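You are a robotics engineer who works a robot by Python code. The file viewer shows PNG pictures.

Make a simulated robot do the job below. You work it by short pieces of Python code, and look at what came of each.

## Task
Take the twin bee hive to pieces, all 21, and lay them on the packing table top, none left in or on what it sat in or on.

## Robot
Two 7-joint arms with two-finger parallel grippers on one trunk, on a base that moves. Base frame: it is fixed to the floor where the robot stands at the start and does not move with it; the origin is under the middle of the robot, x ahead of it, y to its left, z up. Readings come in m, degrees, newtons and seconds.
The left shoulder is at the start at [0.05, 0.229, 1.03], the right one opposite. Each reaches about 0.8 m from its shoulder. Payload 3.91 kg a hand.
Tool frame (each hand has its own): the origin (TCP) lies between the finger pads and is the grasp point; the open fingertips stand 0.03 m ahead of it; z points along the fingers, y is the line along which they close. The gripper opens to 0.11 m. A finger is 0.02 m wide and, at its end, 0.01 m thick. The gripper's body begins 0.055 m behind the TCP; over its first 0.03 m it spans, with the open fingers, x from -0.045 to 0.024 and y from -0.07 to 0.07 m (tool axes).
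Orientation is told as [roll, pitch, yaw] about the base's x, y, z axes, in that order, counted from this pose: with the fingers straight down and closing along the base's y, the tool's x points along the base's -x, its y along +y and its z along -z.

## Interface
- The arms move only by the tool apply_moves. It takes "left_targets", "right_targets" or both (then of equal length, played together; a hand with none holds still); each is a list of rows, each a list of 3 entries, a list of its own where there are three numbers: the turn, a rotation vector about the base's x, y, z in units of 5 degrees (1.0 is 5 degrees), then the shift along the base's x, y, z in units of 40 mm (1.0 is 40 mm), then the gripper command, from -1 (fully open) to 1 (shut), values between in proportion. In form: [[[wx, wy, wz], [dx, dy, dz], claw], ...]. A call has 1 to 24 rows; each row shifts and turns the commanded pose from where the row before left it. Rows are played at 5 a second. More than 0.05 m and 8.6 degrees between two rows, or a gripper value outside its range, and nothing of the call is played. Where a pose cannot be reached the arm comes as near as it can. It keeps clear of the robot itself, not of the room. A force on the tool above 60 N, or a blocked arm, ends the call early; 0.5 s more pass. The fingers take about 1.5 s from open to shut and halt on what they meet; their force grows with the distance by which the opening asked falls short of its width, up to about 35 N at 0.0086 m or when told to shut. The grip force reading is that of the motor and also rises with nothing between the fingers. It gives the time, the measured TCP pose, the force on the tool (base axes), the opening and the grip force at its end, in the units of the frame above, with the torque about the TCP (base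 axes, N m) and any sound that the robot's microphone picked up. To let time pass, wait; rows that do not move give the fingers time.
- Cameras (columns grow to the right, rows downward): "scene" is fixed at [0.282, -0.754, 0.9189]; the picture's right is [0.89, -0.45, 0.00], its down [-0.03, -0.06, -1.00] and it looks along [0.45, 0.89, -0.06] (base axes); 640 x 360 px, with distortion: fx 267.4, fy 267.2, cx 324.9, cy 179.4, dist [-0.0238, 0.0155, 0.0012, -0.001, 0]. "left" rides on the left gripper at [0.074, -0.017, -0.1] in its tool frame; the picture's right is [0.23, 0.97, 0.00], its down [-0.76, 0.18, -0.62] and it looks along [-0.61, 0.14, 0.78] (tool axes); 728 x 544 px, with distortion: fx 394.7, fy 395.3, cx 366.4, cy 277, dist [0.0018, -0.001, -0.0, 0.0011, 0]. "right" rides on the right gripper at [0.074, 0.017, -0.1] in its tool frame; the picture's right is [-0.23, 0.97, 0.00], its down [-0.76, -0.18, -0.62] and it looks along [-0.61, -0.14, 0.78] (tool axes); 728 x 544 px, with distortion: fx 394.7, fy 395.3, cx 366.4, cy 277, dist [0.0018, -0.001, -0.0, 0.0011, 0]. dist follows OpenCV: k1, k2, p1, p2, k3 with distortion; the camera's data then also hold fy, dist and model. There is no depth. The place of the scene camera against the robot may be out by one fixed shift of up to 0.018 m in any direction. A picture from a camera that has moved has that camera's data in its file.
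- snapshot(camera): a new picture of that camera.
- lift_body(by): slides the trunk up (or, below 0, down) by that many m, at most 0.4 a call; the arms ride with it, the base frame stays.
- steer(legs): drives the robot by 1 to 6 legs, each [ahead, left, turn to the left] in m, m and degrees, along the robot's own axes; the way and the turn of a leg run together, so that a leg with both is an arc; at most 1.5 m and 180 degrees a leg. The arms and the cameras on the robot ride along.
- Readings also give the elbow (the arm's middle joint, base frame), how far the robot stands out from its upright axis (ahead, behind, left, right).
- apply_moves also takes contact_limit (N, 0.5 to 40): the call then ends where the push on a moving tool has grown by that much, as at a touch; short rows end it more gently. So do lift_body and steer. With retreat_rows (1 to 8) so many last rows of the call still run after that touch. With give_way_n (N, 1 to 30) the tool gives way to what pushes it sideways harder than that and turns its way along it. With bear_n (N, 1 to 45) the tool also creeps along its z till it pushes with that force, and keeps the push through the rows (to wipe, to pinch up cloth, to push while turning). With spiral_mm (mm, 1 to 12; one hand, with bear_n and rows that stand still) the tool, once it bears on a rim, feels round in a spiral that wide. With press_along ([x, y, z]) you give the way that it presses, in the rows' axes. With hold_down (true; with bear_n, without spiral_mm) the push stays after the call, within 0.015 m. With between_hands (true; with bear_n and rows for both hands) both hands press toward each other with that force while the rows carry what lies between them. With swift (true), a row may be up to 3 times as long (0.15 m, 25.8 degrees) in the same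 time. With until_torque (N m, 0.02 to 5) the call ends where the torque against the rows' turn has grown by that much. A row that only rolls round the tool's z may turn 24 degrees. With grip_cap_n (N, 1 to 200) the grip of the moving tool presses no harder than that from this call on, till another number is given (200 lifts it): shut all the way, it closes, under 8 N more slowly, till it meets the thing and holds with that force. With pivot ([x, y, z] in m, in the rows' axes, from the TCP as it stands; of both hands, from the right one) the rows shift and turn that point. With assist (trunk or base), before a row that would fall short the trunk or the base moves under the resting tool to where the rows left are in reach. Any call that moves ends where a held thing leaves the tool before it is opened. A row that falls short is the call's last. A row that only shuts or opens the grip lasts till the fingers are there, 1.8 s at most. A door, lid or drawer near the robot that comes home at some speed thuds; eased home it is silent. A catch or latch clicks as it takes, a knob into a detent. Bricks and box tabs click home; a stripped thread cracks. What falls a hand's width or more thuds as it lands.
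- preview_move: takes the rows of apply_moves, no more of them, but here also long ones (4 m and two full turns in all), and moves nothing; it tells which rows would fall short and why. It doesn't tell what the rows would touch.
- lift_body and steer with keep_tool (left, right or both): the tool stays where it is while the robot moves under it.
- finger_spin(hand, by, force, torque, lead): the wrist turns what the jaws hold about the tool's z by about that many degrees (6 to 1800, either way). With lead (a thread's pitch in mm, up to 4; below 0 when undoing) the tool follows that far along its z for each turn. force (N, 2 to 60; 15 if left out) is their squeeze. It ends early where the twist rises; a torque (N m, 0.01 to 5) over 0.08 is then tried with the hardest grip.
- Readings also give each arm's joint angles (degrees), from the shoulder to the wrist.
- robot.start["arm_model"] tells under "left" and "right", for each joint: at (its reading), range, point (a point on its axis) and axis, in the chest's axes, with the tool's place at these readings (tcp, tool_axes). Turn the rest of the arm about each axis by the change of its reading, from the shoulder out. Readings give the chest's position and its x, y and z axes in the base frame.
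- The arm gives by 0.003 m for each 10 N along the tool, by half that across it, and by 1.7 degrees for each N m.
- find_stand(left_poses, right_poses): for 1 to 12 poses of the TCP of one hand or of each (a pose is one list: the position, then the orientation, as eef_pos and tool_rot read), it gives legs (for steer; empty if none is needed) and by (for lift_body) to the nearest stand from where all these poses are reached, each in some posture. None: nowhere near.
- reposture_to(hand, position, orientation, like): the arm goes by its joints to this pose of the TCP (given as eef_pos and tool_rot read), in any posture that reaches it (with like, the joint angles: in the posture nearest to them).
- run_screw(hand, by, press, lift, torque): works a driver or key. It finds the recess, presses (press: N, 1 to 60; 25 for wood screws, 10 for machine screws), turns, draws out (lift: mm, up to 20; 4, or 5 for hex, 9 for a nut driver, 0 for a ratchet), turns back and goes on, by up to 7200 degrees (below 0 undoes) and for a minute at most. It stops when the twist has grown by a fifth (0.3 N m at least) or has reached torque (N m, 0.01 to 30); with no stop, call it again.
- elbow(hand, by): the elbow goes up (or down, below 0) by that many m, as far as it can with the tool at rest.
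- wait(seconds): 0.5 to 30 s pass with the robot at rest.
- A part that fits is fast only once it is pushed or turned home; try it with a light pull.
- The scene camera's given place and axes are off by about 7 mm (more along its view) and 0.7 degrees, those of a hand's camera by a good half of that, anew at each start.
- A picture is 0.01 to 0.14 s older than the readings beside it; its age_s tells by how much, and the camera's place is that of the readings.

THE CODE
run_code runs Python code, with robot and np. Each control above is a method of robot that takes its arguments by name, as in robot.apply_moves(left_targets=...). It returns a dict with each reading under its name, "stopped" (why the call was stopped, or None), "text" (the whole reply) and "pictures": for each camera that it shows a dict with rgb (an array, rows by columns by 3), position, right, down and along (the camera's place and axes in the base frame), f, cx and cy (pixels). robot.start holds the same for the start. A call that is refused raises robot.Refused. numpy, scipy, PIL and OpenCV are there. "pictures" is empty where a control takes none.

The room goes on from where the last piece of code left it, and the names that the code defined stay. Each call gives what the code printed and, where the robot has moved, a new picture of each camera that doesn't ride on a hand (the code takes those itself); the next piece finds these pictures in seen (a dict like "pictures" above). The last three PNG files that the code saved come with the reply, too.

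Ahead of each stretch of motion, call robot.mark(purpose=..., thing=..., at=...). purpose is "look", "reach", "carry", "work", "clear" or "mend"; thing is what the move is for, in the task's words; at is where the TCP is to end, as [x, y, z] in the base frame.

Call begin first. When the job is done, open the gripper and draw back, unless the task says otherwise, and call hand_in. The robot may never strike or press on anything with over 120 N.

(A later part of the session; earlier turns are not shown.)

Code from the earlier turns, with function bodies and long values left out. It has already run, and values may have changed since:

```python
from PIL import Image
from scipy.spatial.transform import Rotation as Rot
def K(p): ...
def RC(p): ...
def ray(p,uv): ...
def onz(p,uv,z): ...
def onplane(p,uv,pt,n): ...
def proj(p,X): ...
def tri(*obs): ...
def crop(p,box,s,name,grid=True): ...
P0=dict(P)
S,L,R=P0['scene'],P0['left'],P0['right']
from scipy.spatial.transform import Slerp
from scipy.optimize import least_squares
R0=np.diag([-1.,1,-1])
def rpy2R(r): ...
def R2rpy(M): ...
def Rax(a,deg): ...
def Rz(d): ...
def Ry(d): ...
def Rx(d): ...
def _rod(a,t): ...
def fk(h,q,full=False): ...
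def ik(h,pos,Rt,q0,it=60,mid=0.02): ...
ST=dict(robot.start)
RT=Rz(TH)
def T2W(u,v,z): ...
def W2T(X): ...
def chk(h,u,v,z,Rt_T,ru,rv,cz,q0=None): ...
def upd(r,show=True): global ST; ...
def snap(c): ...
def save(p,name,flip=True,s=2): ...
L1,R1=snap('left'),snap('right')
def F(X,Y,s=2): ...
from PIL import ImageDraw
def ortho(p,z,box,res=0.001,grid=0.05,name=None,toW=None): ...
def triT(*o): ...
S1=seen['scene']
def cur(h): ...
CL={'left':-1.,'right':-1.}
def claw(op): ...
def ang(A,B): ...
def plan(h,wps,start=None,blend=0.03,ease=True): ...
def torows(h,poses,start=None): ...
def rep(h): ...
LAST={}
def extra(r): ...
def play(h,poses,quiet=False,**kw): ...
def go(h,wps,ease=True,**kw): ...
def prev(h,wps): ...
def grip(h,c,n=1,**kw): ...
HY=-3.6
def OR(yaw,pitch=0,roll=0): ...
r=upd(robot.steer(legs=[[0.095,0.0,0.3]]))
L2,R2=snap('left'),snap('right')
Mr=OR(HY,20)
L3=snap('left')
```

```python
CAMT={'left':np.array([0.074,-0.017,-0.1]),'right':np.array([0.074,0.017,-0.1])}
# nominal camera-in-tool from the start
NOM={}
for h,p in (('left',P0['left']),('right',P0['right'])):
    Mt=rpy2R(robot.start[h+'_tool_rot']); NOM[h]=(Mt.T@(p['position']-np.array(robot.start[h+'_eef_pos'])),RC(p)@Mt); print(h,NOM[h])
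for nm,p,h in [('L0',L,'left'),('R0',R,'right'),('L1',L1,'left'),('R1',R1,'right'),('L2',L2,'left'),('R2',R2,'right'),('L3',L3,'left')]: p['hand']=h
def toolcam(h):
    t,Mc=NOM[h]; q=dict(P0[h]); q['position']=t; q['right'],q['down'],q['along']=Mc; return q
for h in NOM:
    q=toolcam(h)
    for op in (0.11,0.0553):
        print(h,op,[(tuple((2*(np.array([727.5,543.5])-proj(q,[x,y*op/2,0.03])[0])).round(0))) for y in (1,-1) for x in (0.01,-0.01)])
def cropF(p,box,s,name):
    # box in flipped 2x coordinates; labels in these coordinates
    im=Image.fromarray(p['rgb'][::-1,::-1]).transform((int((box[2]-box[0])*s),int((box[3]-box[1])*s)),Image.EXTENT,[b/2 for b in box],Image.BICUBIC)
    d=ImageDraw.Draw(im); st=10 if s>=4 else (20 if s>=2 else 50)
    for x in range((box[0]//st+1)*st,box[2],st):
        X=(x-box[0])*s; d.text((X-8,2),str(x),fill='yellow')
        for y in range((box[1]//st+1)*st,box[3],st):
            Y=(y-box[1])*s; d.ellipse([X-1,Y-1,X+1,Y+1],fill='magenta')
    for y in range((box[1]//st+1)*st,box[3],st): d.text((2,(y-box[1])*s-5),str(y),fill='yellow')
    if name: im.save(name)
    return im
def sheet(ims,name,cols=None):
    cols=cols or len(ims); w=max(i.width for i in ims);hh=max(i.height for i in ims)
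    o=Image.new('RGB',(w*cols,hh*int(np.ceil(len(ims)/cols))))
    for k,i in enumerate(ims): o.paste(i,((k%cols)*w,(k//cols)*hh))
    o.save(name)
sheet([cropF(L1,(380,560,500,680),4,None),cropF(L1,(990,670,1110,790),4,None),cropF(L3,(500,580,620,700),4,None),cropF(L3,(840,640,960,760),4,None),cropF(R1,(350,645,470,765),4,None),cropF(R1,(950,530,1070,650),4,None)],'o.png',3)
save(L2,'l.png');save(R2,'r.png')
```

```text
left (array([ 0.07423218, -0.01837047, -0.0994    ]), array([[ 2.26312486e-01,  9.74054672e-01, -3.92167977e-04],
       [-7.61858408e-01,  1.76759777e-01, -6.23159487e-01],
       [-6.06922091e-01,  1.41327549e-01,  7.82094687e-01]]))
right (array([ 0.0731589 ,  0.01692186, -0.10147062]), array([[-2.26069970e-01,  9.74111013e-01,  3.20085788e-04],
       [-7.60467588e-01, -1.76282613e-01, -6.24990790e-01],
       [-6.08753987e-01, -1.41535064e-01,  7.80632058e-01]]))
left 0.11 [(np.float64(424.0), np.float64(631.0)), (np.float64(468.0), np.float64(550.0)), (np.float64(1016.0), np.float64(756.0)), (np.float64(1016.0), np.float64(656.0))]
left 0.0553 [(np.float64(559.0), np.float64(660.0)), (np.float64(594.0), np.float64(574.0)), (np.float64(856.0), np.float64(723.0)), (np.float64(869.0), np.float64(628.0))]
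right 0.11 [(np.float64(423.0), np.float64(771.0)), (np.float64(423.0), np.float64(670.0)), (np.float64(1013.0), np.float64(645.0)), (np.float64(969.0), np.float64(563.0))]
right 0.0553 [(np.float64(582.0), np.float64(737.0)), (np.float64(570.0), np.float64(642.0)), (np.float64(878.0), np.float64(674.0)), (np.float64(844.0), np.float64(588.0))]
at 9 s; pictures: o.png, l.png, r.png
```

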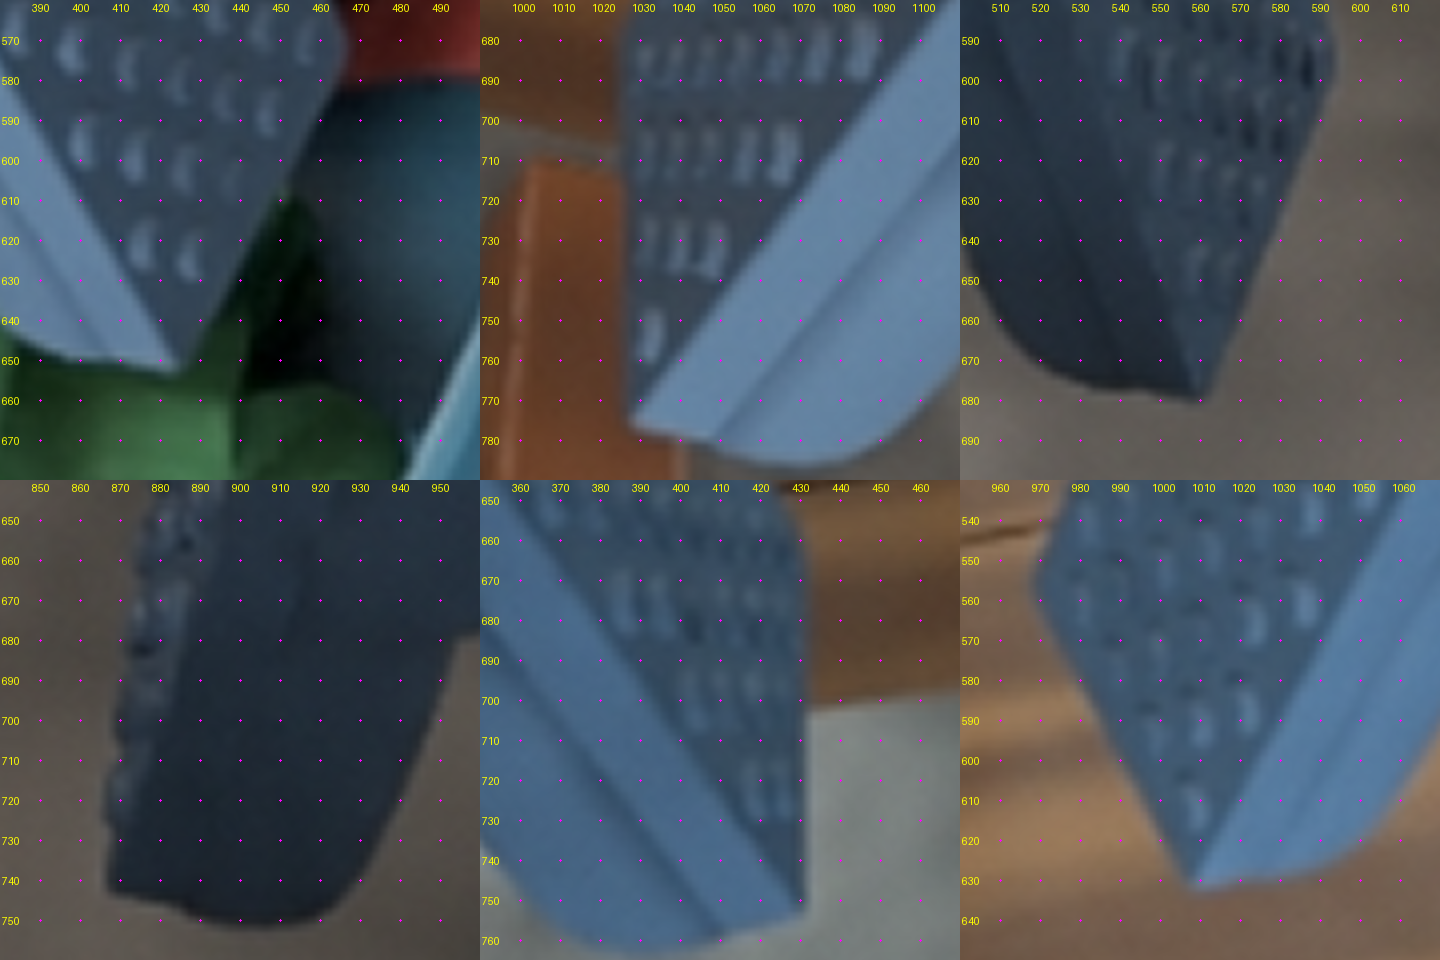

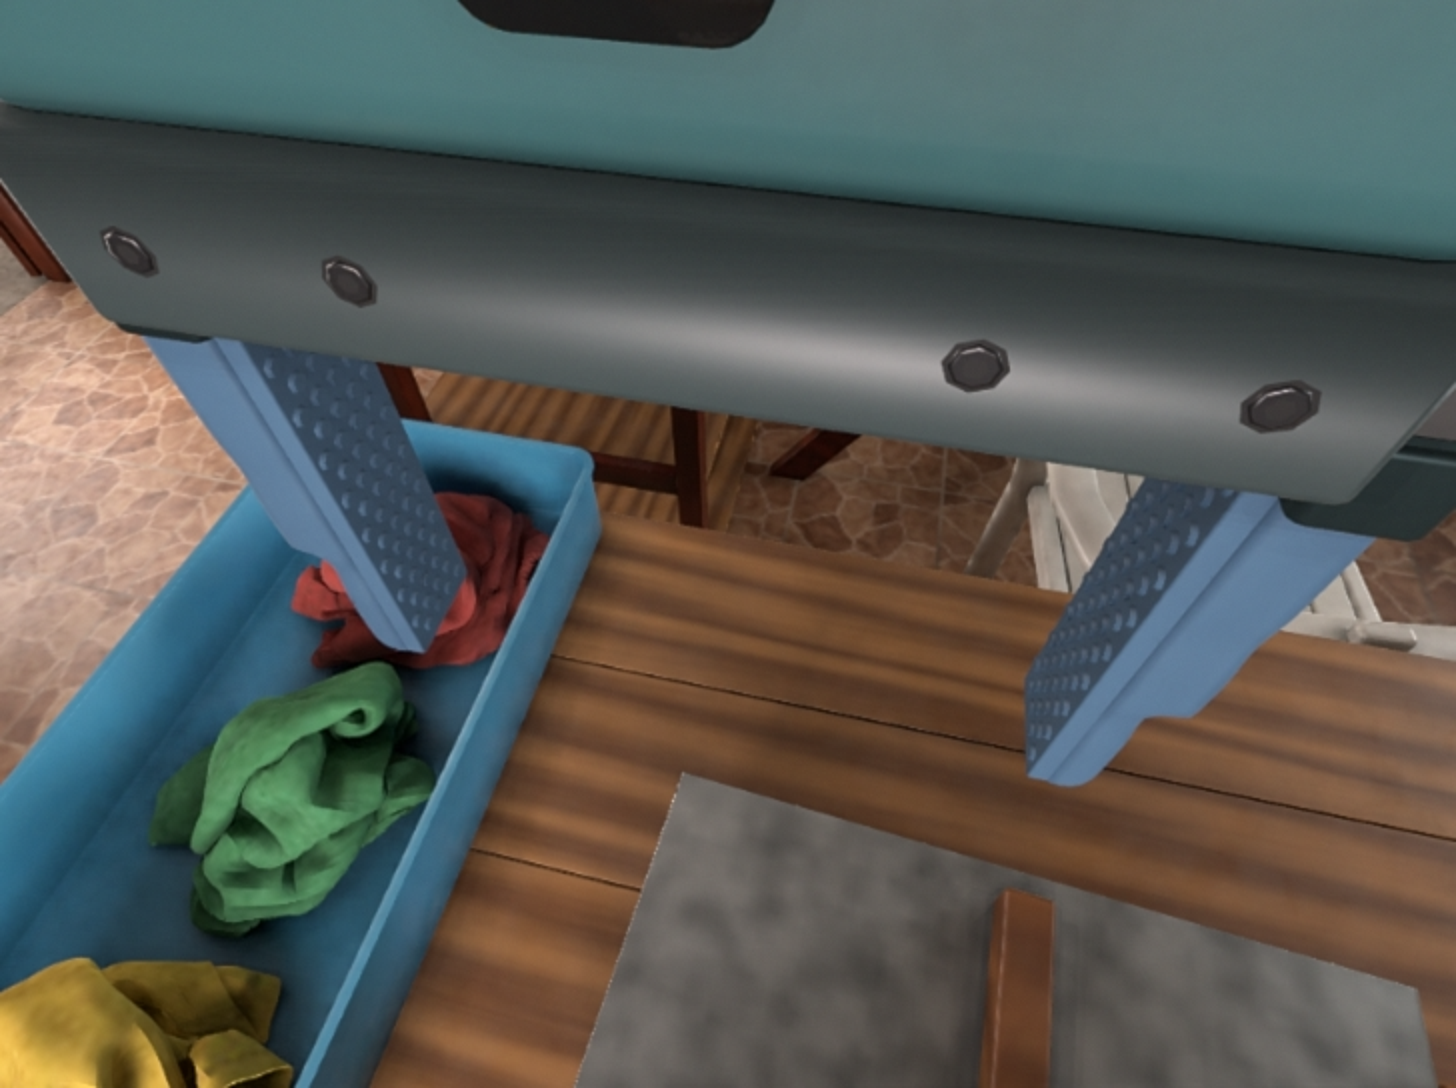

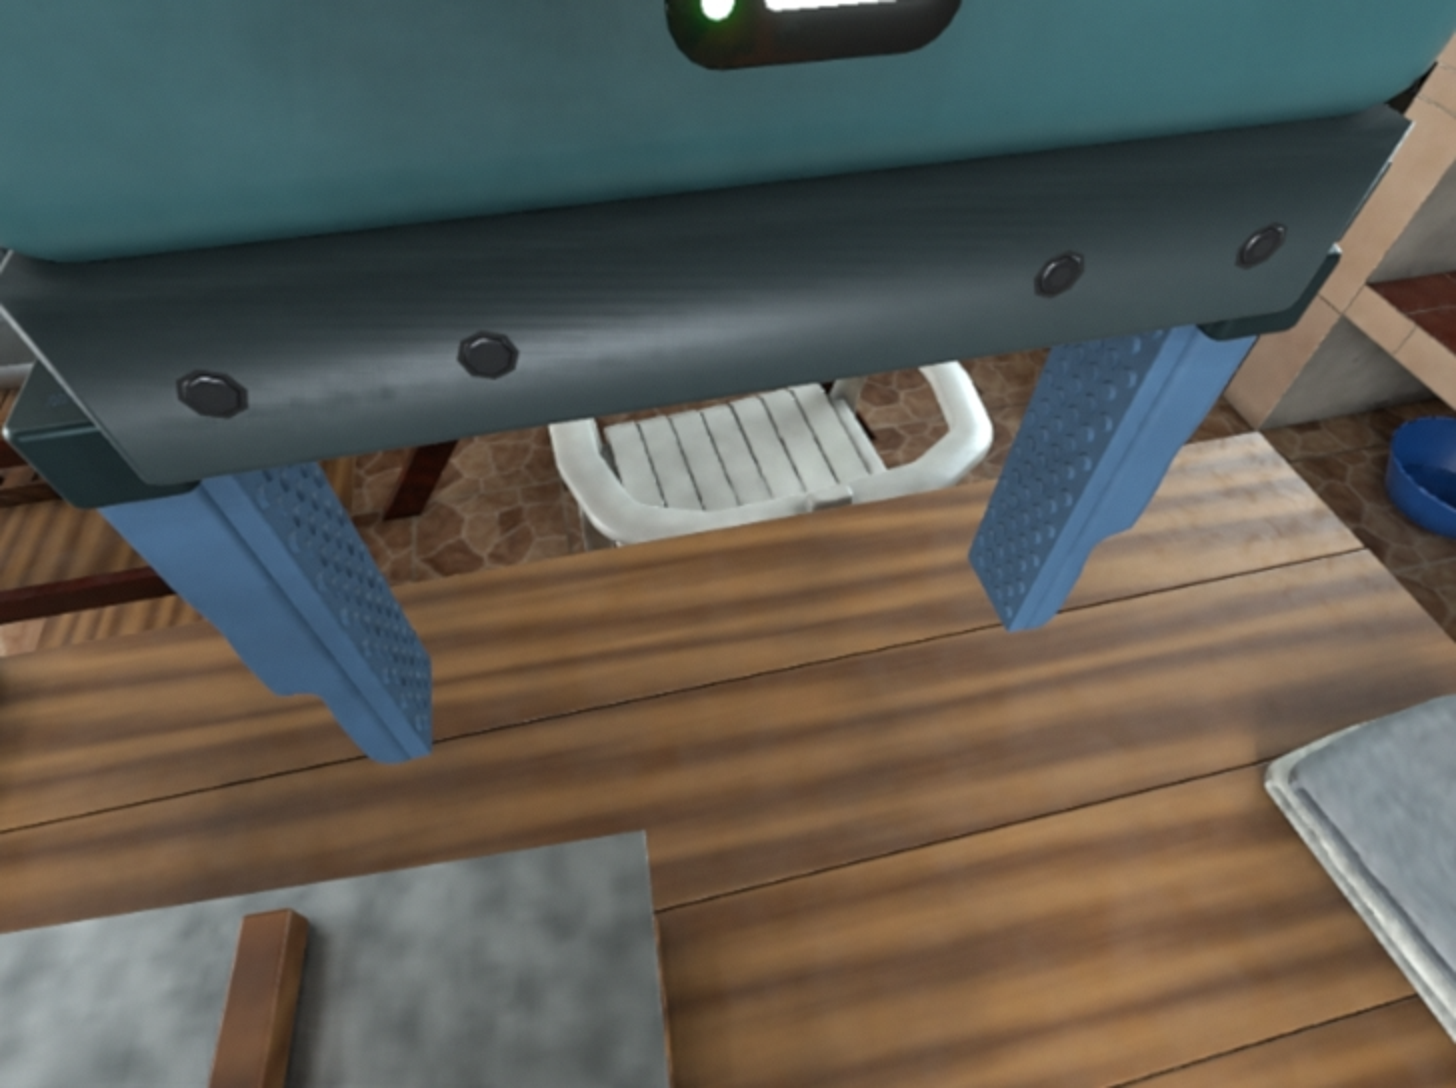

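```python
def orth(M):
    u,s,vt=np.linalg.svd(M); return u@vt
Ml=orth((NOM['left'][1]+np.diag([-1,1,1])@NOM['right'][1]@np.diag([1,-1,1])*np.array([[-1],[1],[1]])*np.array([[-1],[1],[1]]))/2)
Ml=orth(np.array([[0.2262,0.9741,0],[-0.7612,0.1765,-0.6241],[-0.6078,0.1414,0.7814]])); Mr_=orth(np.array([[-0.2262,0.9741,0],[-0.7612,-0.1765,-0.6241],[-0.6078,-0.1414,0.7814]]))
NOM={'left':(CAMT['left'],Ml),'right':(CAMT['right'],Mr_)}
CAL={'left':np.zeros(6),'right':np.zeros(6)}
def corr(p,cal=None):
    if 'raw' in p: p=p['raw']
    c=(cal or CAL)[p['hand']]; M=RC(p); q=dict(p); q['raw']=p
    q['position']=p['position']+M.T@c[:3]; q['right'],q['down'],q['along']=Rot.from_rotvec(c[3:]).as_matrix()@M; return q
def fproj(p,X):
    Xc=(np.atleast_2d(X)-p['position'])@np.array([p['right'],p['down'],p['along']]).T
    x=Xc[:,0]/Xc[:,2];y=Xc[:,1]/Xc[:,2];k1,k2,p1,p2,k3=p['dist'];r2=x*x+y*y;g=1+k1*r2+k2*r2*r2
    return np.stack([(x*g+2*p1*x*y+p2*(r2+2*x*x))*p['f']+p['cx'],(y*g+p1*(r2+2*y*y)+2*p2*x*y)*p['fy']+p['cy']],1)
TIPS=[('left',0.11,1,(424.5,654)),('left',0.11,-1,(1026.5,777)),('left',0.0553,1,(561,681)),('left',0.0553,-1,(866,743.5)),('right',0.11,1,(432,754)),('right',0.11,-1,(1007.5,633))]
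TIPF=[('left',0.11,1,(468,572)),('left',0.11,-1,(1024.5,676)),('left',0.0553,1,(596,594)),('right',0.11,1,(432,657)),('right',0.11,-1,(966,553))]
SCR={'left':[(129,252),(349,281),(976,365),(1281,405)],'right':[(212,393),(488,355),(1059,274),(1261,245)]}
OBS={'FL':[(L1,F(716,631)),(L2,F(683,773)),(L3,F(327,493))],
 'FR':[(L1,F(1357,792)),(L2,F(1417,989)),(L3,F(1324,674)),(R1,F(615,678)),(R2,F(644,831))],
 'BL':[(L1,F(1002,711)),(L2,F(1007,889)),(L3,F(743,540)),(R1,F(264,735)),(R2,F(245,915))],
 'BR':[(L2,F(1054,899)),(L3,F(809,549)),(R1,F(304,731)),(R2,F(293,909))],
 'o1':[(L,(300.5,277.5)),(R,(656,240))],'o2':[(L,(335,281)),(R,(698,229))],'o3':[(L,(313,270.5)),(R,(671.5,227))],'o4':[(L,(296.5,271.5)),(R,(647,235))],
 'tabcorner':[(R1,F(1224,397)),(R2,F(1259,432))]}
def BA(verbose=True):
    global CAL,PTS
    names=list(OBS); views=[]
    for n in names:
        for p,uv in OBS[n]:
            p=p.get('raw',p)
            if not any(p is v for v in views): views.append(p)
    vi=lambda p:[i for i,v in enumerate(views) if v is p.get('raw',p)][0]
    X0=np.array([tri(*[(corr(p),uv) for p,uv in OBS[n]])[0] for n in names])
    x0=np.r_[CAL['left'],CAL['right'],0.01,0.03,0.024,-0.07,0.033,0.055,X0.ravel(),np.zeros(6*len(views))]
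    def res(x):
        cal={'left':x[:6],'right':x[6:12]}; hw,tz,sx,sz,y1,y2=x[12:18]; X=x[18:18+3*len(names)].reshape(-1,3); dv=x[18+3*len(names):].reshape(-1,6)
        r=[x[:3]/0.003,x[3:6]/0.006,x[6:9]/0.003,x[9:12]/0.006,[(hw-0.01)/0.0005,(tz-0.03)/0.0005],(dv/np.array([.0007]*3+[.0015]*3)).ravel()]
        tc={h:corr(toolcam(h),cal) for h in cal}
        for h,op,sg,uv in TIPS: r.append((fproj(tc[h],np.array([hw,sg*op/2,tz]))[0]-F(*uv))/0.7)
        for h,op,sg,uv in TIPF: r.append((fproj(tc[h],np.array([-hw,sg*op/2,tz]))[0]-F(*uv))/2.0)
        for h in cal: r.append((fproj(tc[h],np.array([[sx,y,sz] for y in (y2,y1,-y1,-y2)]))-np.array([F(*a) for a in SCR[h]])).ravel()/0.7)
        vv=[corr(v,{v['hand']:cal[v['hand']]+dv[i]}) for i,v in enumerate(views)]
        for k,n in enumerate(names):
            for p,uv in OBS[n]: r.append((fproj(vv[vi(p)],X[k])[0]-uv)/0.6)
        return np.concatenate(r)
    s=least_squares(res,x0,x_scale=0.001,loss='soft_l1',f_scale=2); x=s.x
    CAL={'left':x[:6],'right':x[6:12]}; PTS={n:W2T(x[18+3*k:21+3*k]) for k,n in enumerate(names)}
    print('cost',s.cost,len(s.fun),'max',np.abs(s.fun).max()); print({h:(c[:3].round(4),np.degrees(c[3:]).round(2)) for h,c in CAL.items()},x[12:18].round(4))
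    if verbose:
        for n in names: print(n,PTS[n].round(4))
    return s
s=BA(); print(s.fun.round(1))
def snap(c):
    p=robot.snapshot(camera=c)['pictures'][c]
    if c=='scene': return p
    p['hand']=c; return corr(p)
```

```text
cost 13.378026666861928 148 max 1.6517557853417206
{'left': (array([-0.0007,  0.0019,  0.002 ]), array([ 0.26, -0.03, -0.57])), 'right': (array([ 0.0004,  0.    , -0.0039]), array([-0.1 , -0.05,  0.08]))} [ 0.0099  0.03    0.0234 -0.0629  0.0247  0.0451]
FL [0.3624 0.3186 0.9932]
FR [ 0.3349 -0.0437  0.9947]
BL [0.3322 0.1494 1.0168]
BR [0.3308 0.1277 1.0175]
o1 [0.1324 0.2014 0.8797]
o2 [0.1335 0.2484 0.8817]
o3 [0.119  0.2187 0.8796]
o4 [0.1283 0.1951 0.871 ]
tabcorner [ 0.986  -1.2613  0.4003]
[-0.2  0.6  0.7  0.7 -0.1 -1.7  0.1  0.  -1.3 -0.3 -0.1  0.2 -0.2  0.1
 -0.1  0.2  0.2  0.3 -0.  -0.1 -0.2  0.2 -0.1  0.1  0.1  0.  -0.1 -0.5
 -0.  -0.3  0.1  0.2 -0.4 -0.3  0.3 -0.5  0.   0.2  0.7  0.2 -0.7  0.2
 -0.4 -0.2 -0.   0.  -0.   0.   0.   0.  -0.  -0.   0.  -0.   0.   0.
  0.1  0.  -0.2  0.2 -0.9 -0.7  1.2 -0.1  0.2  0.3 -0.5  0.3 -0.   0.3
 -0.1  0.4 -0.1 -0.2  0.1 -0.  -0.1 -0.2  0.1  0.5 -0.2  0.1 -0.   0.1
  0.1 -0.4 -0.4 -0.3  0.4  0.2  0.3  0.  -0.3 -0.2 -0.1 -0.2  0.1  0.1
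 -0.1  0.1  0.5 -0.6  0.1  0.  -0.2  0.3  0.2  0.2 -0.5  0.  -0.6  1.1
 -0.   1.4 -0.2 -0.1 -0.1 -1.5  0.  -1.  -0.4 -1.3  0.3 -0.5 -0.5  0.9
  1.2  1.1 -0.1  0.5 -0.1 -0.5  0.1 -0.3  0.   0.3 -0.   0.1 -0.  -0.1
  0.  -0.3  0.   0.3  0.3 -0.3 -0.3  0.3]
at 9 s; pictures: none, as the robot has not moved
```

```python
del OBS['tabcorner']; s=BA(False)
HY=-4.2; Mr=OR(HY,20)
go('left',[((0.2265,0.1465,1.0295),Mr,claw(0.045),0.025)])
grip('left',1)
robot.mark(purpose='carry',thing='roof of the hive',at=list(T2W(0.525,0.283,0.875)))
go('left',[((0.2265,0.1465,1.05),Mr,1,0.008),((0.2265,0.1465,1.085),Mr,1,0.02)])
L4=snap('left');S4=snap('scene');save(L4,'l.png');crop(S4,(260,90,420,210),8,'s.png')
```

```text
cost 12.996755632478145 144 max 1.645643681320334
{'left': (array([-0.0007,  0.0018,  0.002 ]), array([ 0.26, -0.03, -0.57])), 'right': (array([ 0.0003,  0.    , -0.0039]), array([-0.09, -0.05,  0.08]))} [ 0.0099  0.03    0.0234 -0.0629  0.0247  0.0451]
  >> left joints allow a turn about the tool's z of: [80.0, -270.0]
left T [0.2244 0.1464 1.028 ] rpy [ -0.1 -20.   -4.5] F [-0.2, -0.1, 0.1] Tq [0.01, -0.02, -0.01] open 0.0447 grip 0.0 q [136.4, 34.6, -123.9, 133.8, -85.9, 60.9, -92.4] elb [0.1  0.42 1.33] cz 1.1486
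  >> left_mean force: [-0.02, 0.49, -0.39]
  >> right_mean force: [0.37, -0.05, 0.46]
  >> left joints allow a turn about the tool's z of: [80.0, -270.0]
left T [0.2246 0.1468 1.0282] rpy [ -0.1 -20.   -4.4] F [-0.4, 1.6, -0.3] Tq [0.05, 0.04, 0.04] open 0.0235 grip 35.6 q [136.4, 34.6, -124.0, 133.7, -85.8, 60.9, -92.4] elb [0.1  0.42 1.33] cz 1.1486
  >> left joints allow a turn about the tool's z of: [70.0, -290.0]
left T [0.2277 0.1451 1.0855] rpy [  0.1 -19.7  -4.1] F [-0.4, -0.2, -5.8] Tq [-0.02, 0.03, -0.01] open 0.0235 grip 35.0 q [141.6, 36.5, -118.8, 129.5, -74.6, 66.9, -100.3] elb [0.08 0.43 1.35] cz 1.1492
at 13 s; pictures: scene, l.png, s.png
```

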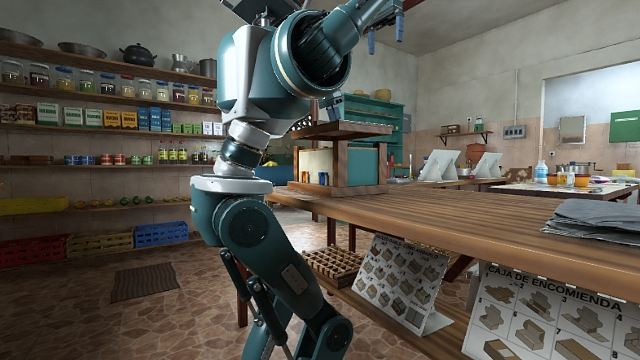

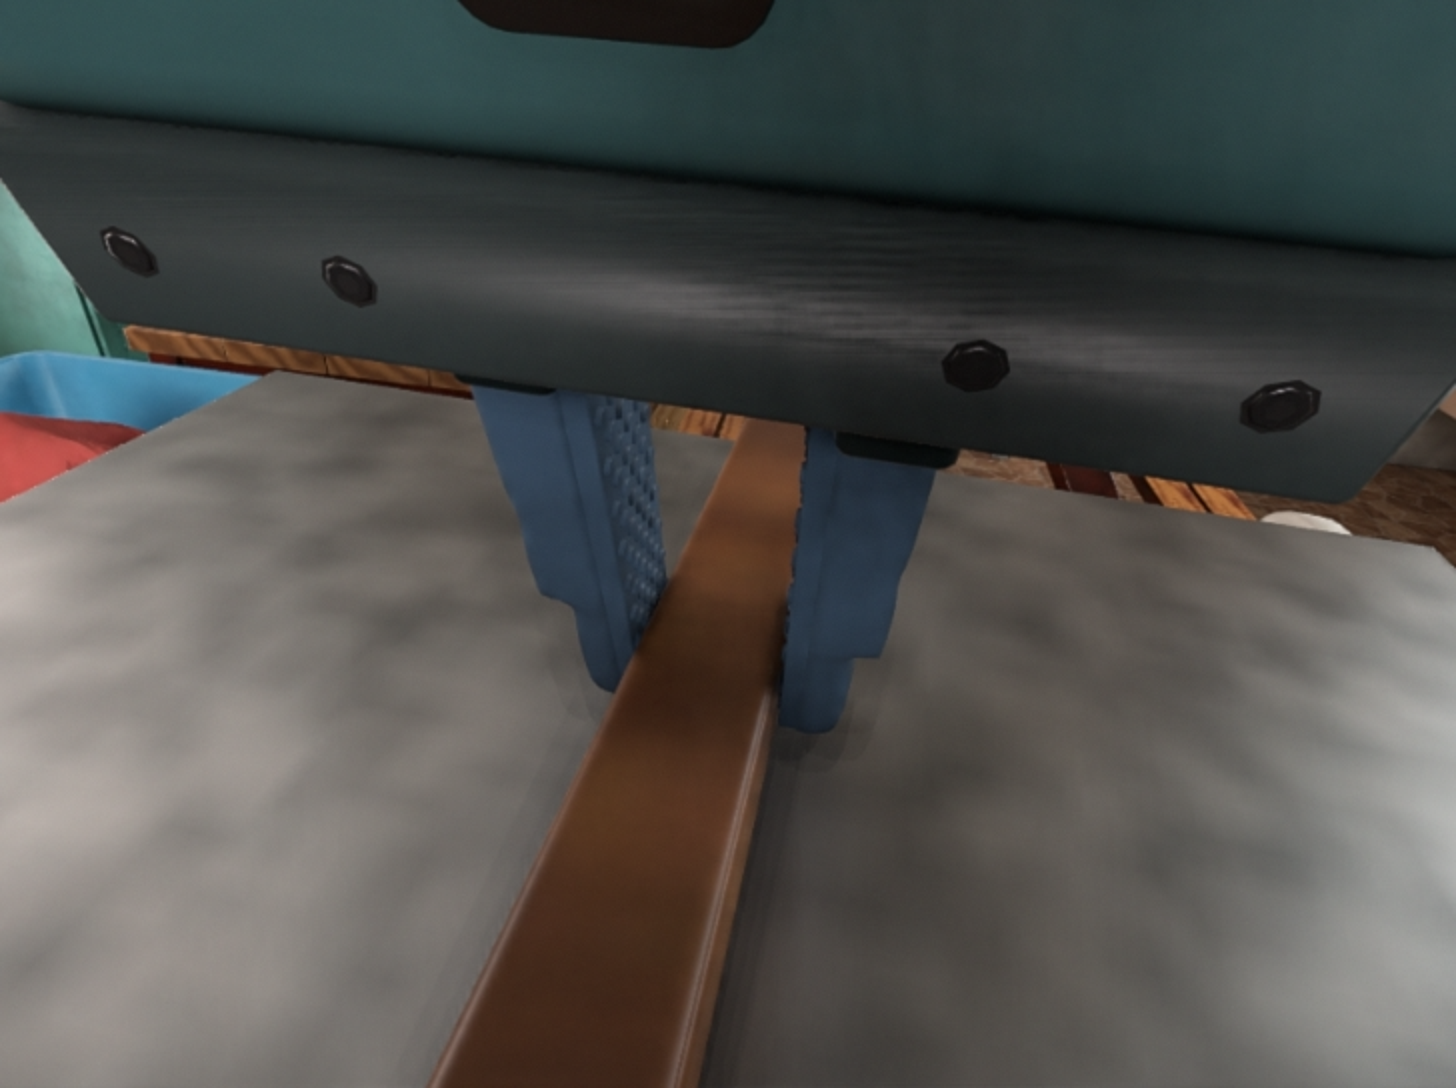

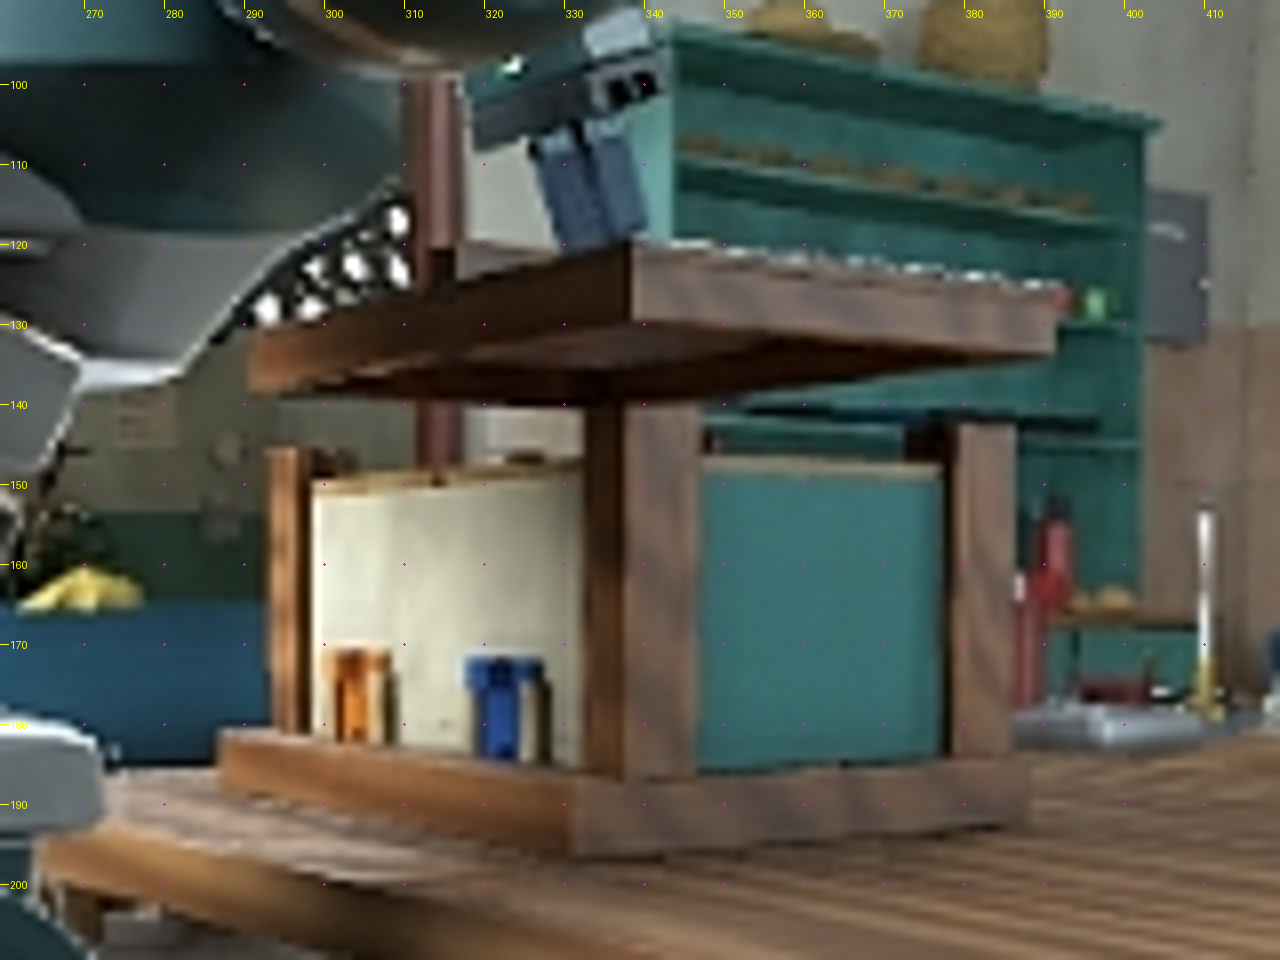

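```python
L1,L2,L3,R1,R2=[corr(p) for p in (L1,L2,L3,R1,R2)]
print('bin rim', [W2T(onz(L2,F(*uv),0.912)).round(3) for uv in [(590,470),(480,720),(320,1060)]], [W2T(onz(L3,F(*uv),0.912)).round(3) for uv in [(357,400),(200,515),(5,640)]])
print('bin foot',[W2T(onz(L2,F(*uv),0.805)).round(3) for uv in [(600,535),(470,850),(375,1080)]])
M2=OR(0,20)
go('left',[((0.36,0.21,1.088),OR(-2,20),1),((0.525,0.278,1.07),M2,1),((0.528,0.278,0.886),M2,1,0.035)])
go('left',[((0.528,0.278,0.86),M2,1,0.004)],ease=False,contact_limit=4)
S5=snap('scene');crop(S5,(260,90,460,210),7,'s.png');R3=snap('right');save(R3,'r.png')
```

```text
bin rim [array([0.641, 0.479, 0.912]), array([0.399, 0.477, 0.912]), array([0.197, 0.481, 0.912])] [array([0.621, 0.469, 0.912]), array([0.448, 0.463, 0.912]), array([0.335, 0.469, 0.912])]
bin foot [array([0.652, 0.487, 0.805]), array([0.341, 0.488, 0.805]), array([0.195, 0.488, 0.805])]
  >> left joints allow a turn about the tool's z of: [20.0, -330.0]
left T [0.5256 0.2768 0.8848] rpy [ -0.2 -20.3  -0. ] F [-0.3, -0.4, -6.3] Tq [-0.06, 0.05, 0.02] open 0.0235 grip 34.7 q [95.3, 26.6, -121.6, 56.7, -79.6, 50.6, -149.7] elb [0.2  0.38 1.17] cz 1.1495
  >> left joints allow a turn about the tool's z of: [20.0, -330.0]
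  >> stopped in row 7 (left hand): the force on the tool changed by as much as was asked; the commanded pose now lies on the row's line, as far along as the tool got
STOPPED stopped in row 7 (left hand): the force on the tool changed by as much as was asked; the commanded pose now lies on the row's line, as far along as the tool got
left T [0.5291 0.2793 0.8685] rpy [  0.1 -20.1  -0. ] F [0.2, 0.4, -3.9] Tq [-0.07, 0.17, -0.04] open 0.0235 grip 35.0 q [92.8, 25.5, -121.1, 53.8, -79.5, 49.8, -150.9] elb [0.2  0.37 1.15] cz 1.1495
at 19 s; pictures: scene, s.png, r.png
```

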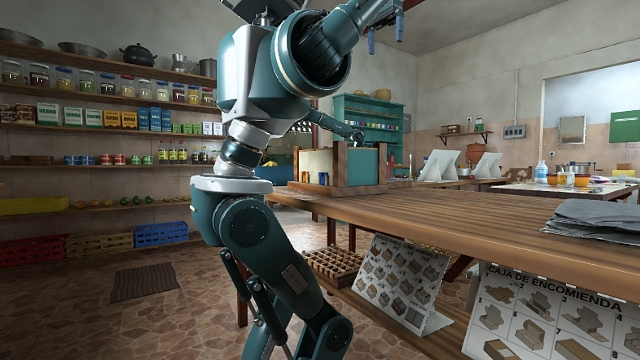

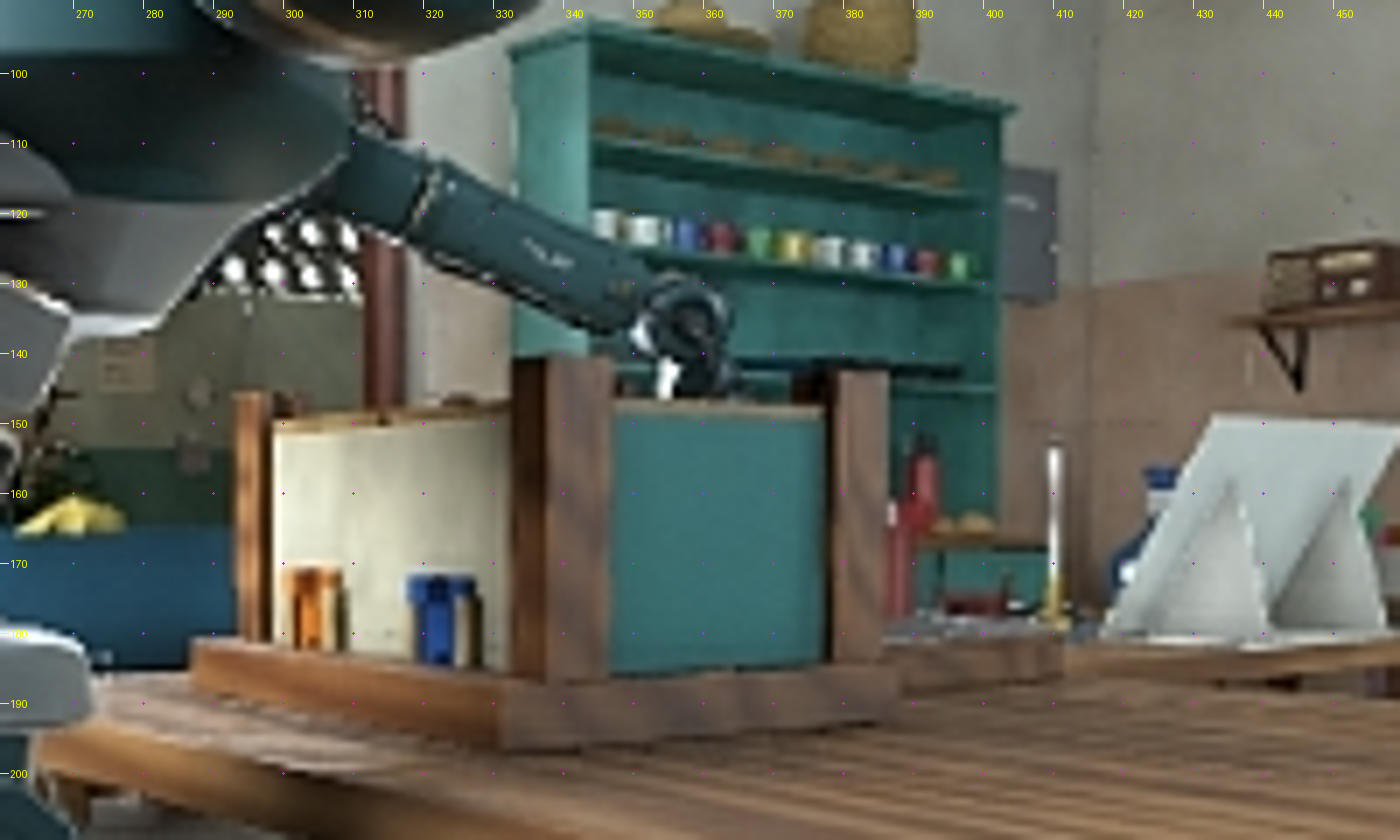

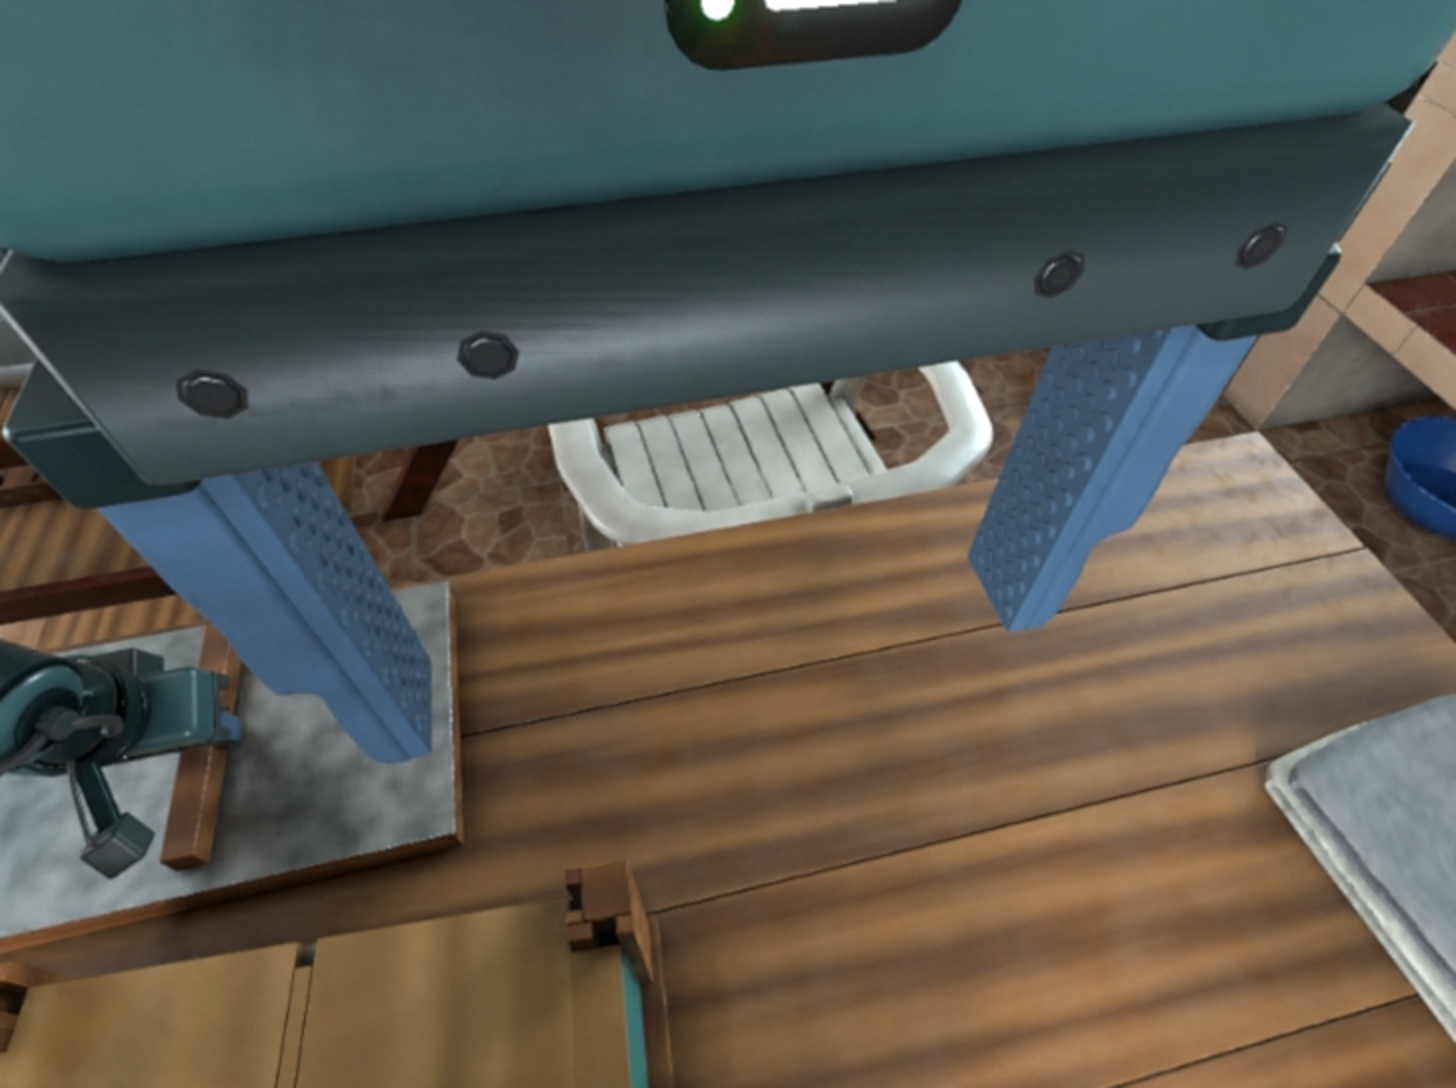

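```python
def extra(r):
    for l in r['text'].split('\n'):
        k=l.split(':')[0]
        if k not in robot.start and l.strip() and 'joints allow' not in l and 'mean force' not in l and not l.startswith('stopped'): print('  >>',l)
go('left',[((0.529,0.279,0.8665),M2,1,0.003)],ease=False)
robot.mark(purpose='clear',thing='roof of the hive',at=list(T2W(0.51,0.279,0.93)))
grip('left',claw(0.05))
robot.mark(purpose='reach',thing='left inner cover',at=list(T2W(0.2,0.22,1.12)))
go('left',[((0.515,0.279,0.93),M2,claw(0.05),0.03),((0.47,0.27,1.07),OR(-2,15),claw(0.05)),((0.20,0.22,1.13),OR(HY,5),claw(0.05))])
L5=snap('left');save(L5,'l.png');ortho(L5,0.965,(0.08,0.4,-0.06,0.36),res=0.0004,grid=0.02,name='o.png')
```

```text
left T [0.5276 0.2781 0.8691] rpy [  0.1 -20.2  -0. ] F [0.8, 1.3, 1.0] Tq [-0.08, 0.04, -0.07] open 0.0235 grip 34.4 q [92.9, 25.6, -121.2, 54.3, -79.8, 49.7, -150.5] elb [0.2  0.37 1.15] cz 1.1499
left T [0.5272 0.2795 0.8674] rpy [  0.1 -20.1  -0. ] F [-0.1, -0.5, -0.5] Tq [0.0, 0.0, 0.01] open 0.0499 grip 0.0 q [92.8, 25.7, -121.1, 54.1, -79.8, 49.8, -150.6] elb [0.2  0.38 1.16] cz 1.1498
left T [0.2006 0.2184 1.1291] rpy [ 0.  -4.9 -4.5] F [0.3, -0.7, -0.6] Tq [0.0, 0.02, 0.02] open 0.0499 grip 0.0 q [140.5, 51.8, -111.7, 123.7, -58.9, 88.1, -118.1] elb [0.05 0.49 1.3 ] cz 1.1503
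at 25 s; pictures: scene, l.png, o.png
```

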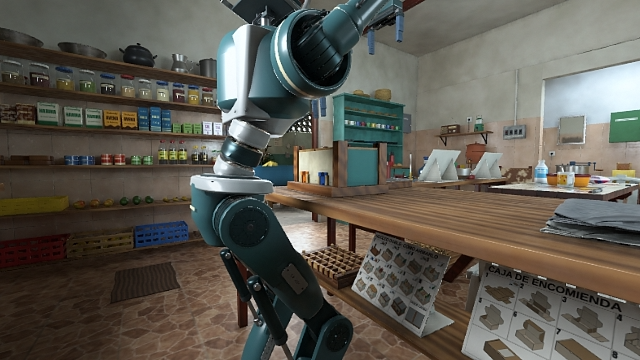

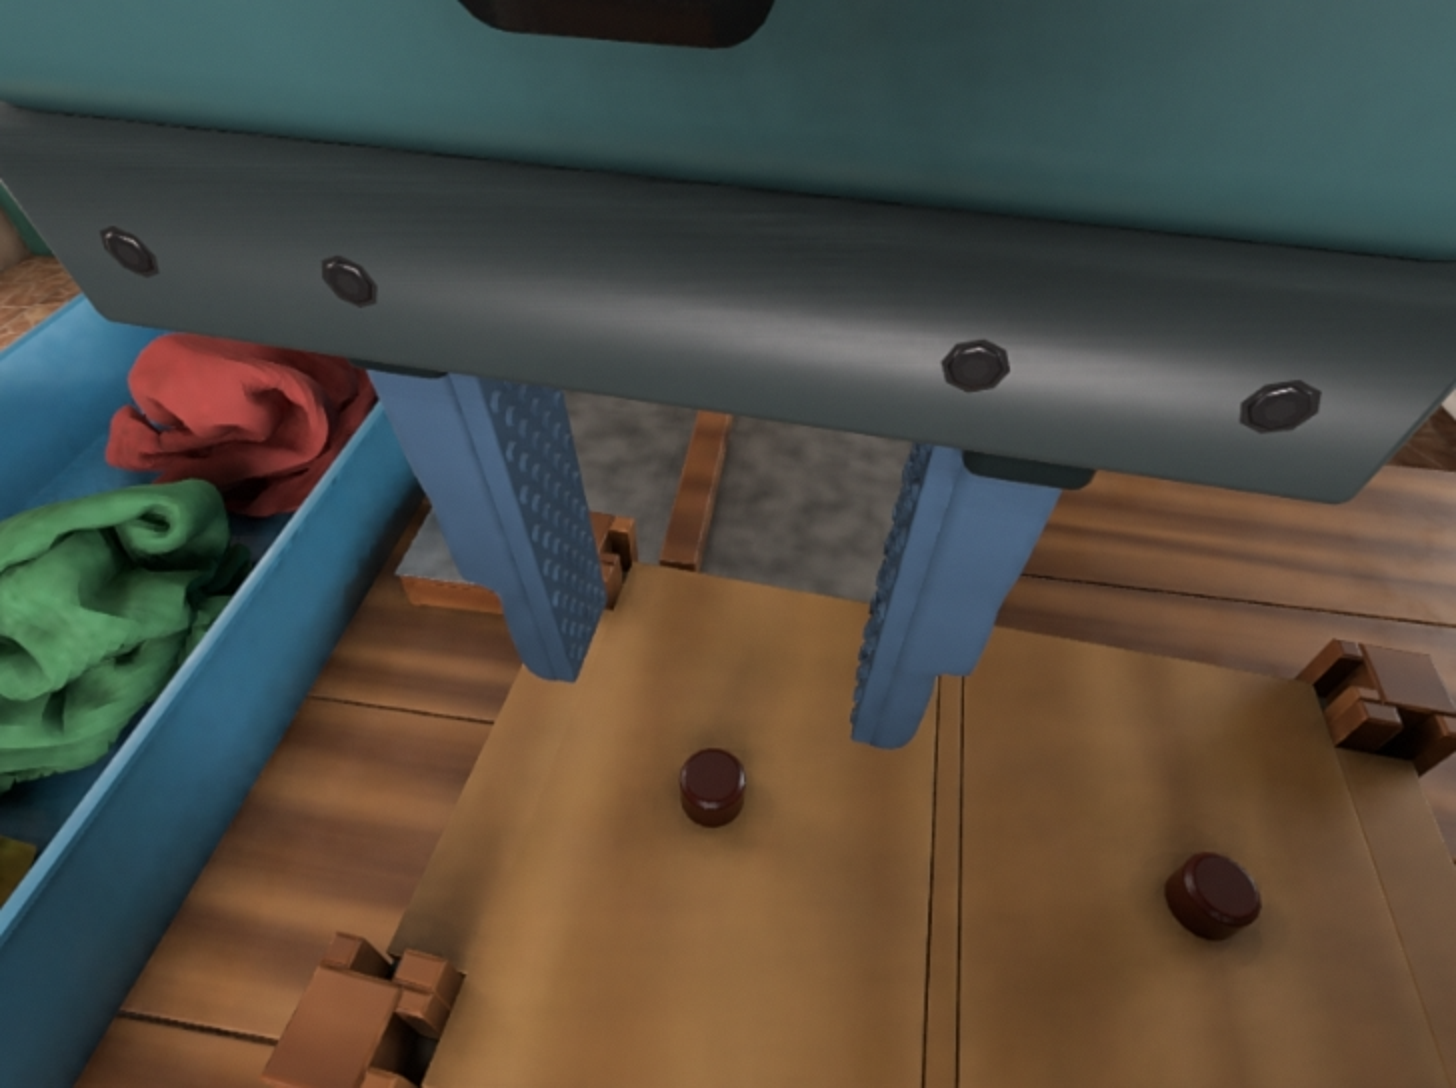

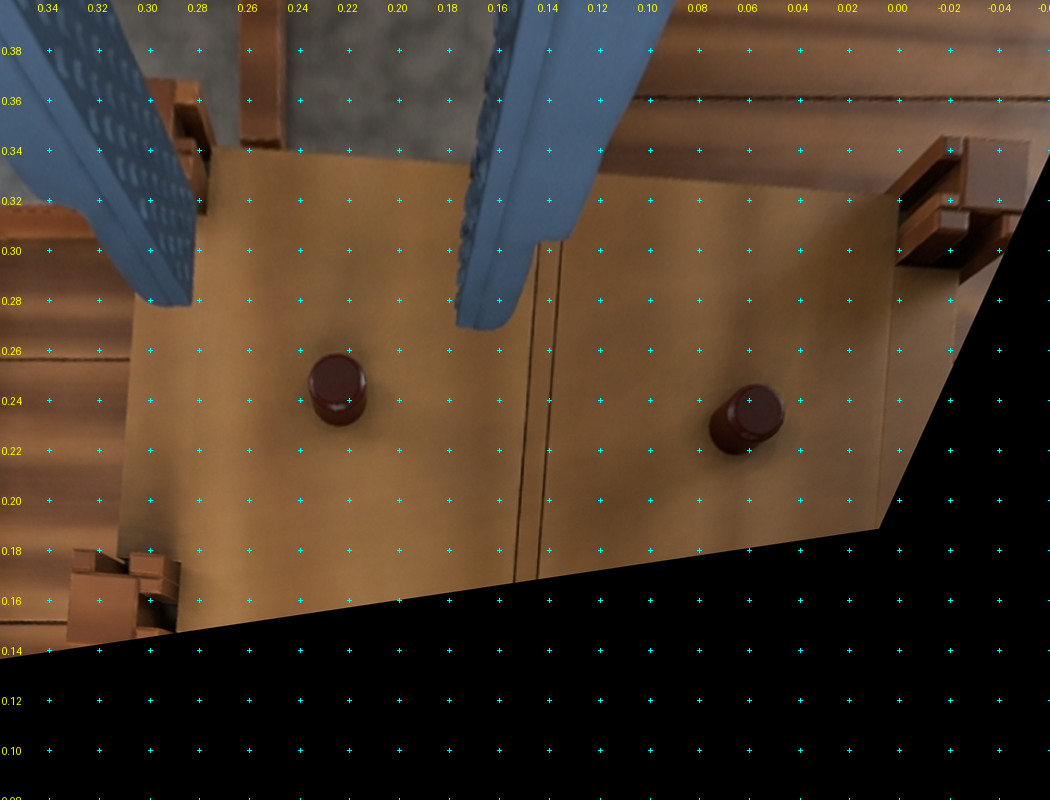

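```python
sheet([cropF(L5,(1290,620,1456,786),4,None),cropF(R3,(540,840,706,1006),4,None),cropF(L5,(640,720,806,886),4,None),cropF(L5,(1130,810,1296,976),4,None)],'o.png',2)
```

```text
at 25 s; pictures: o.png
```

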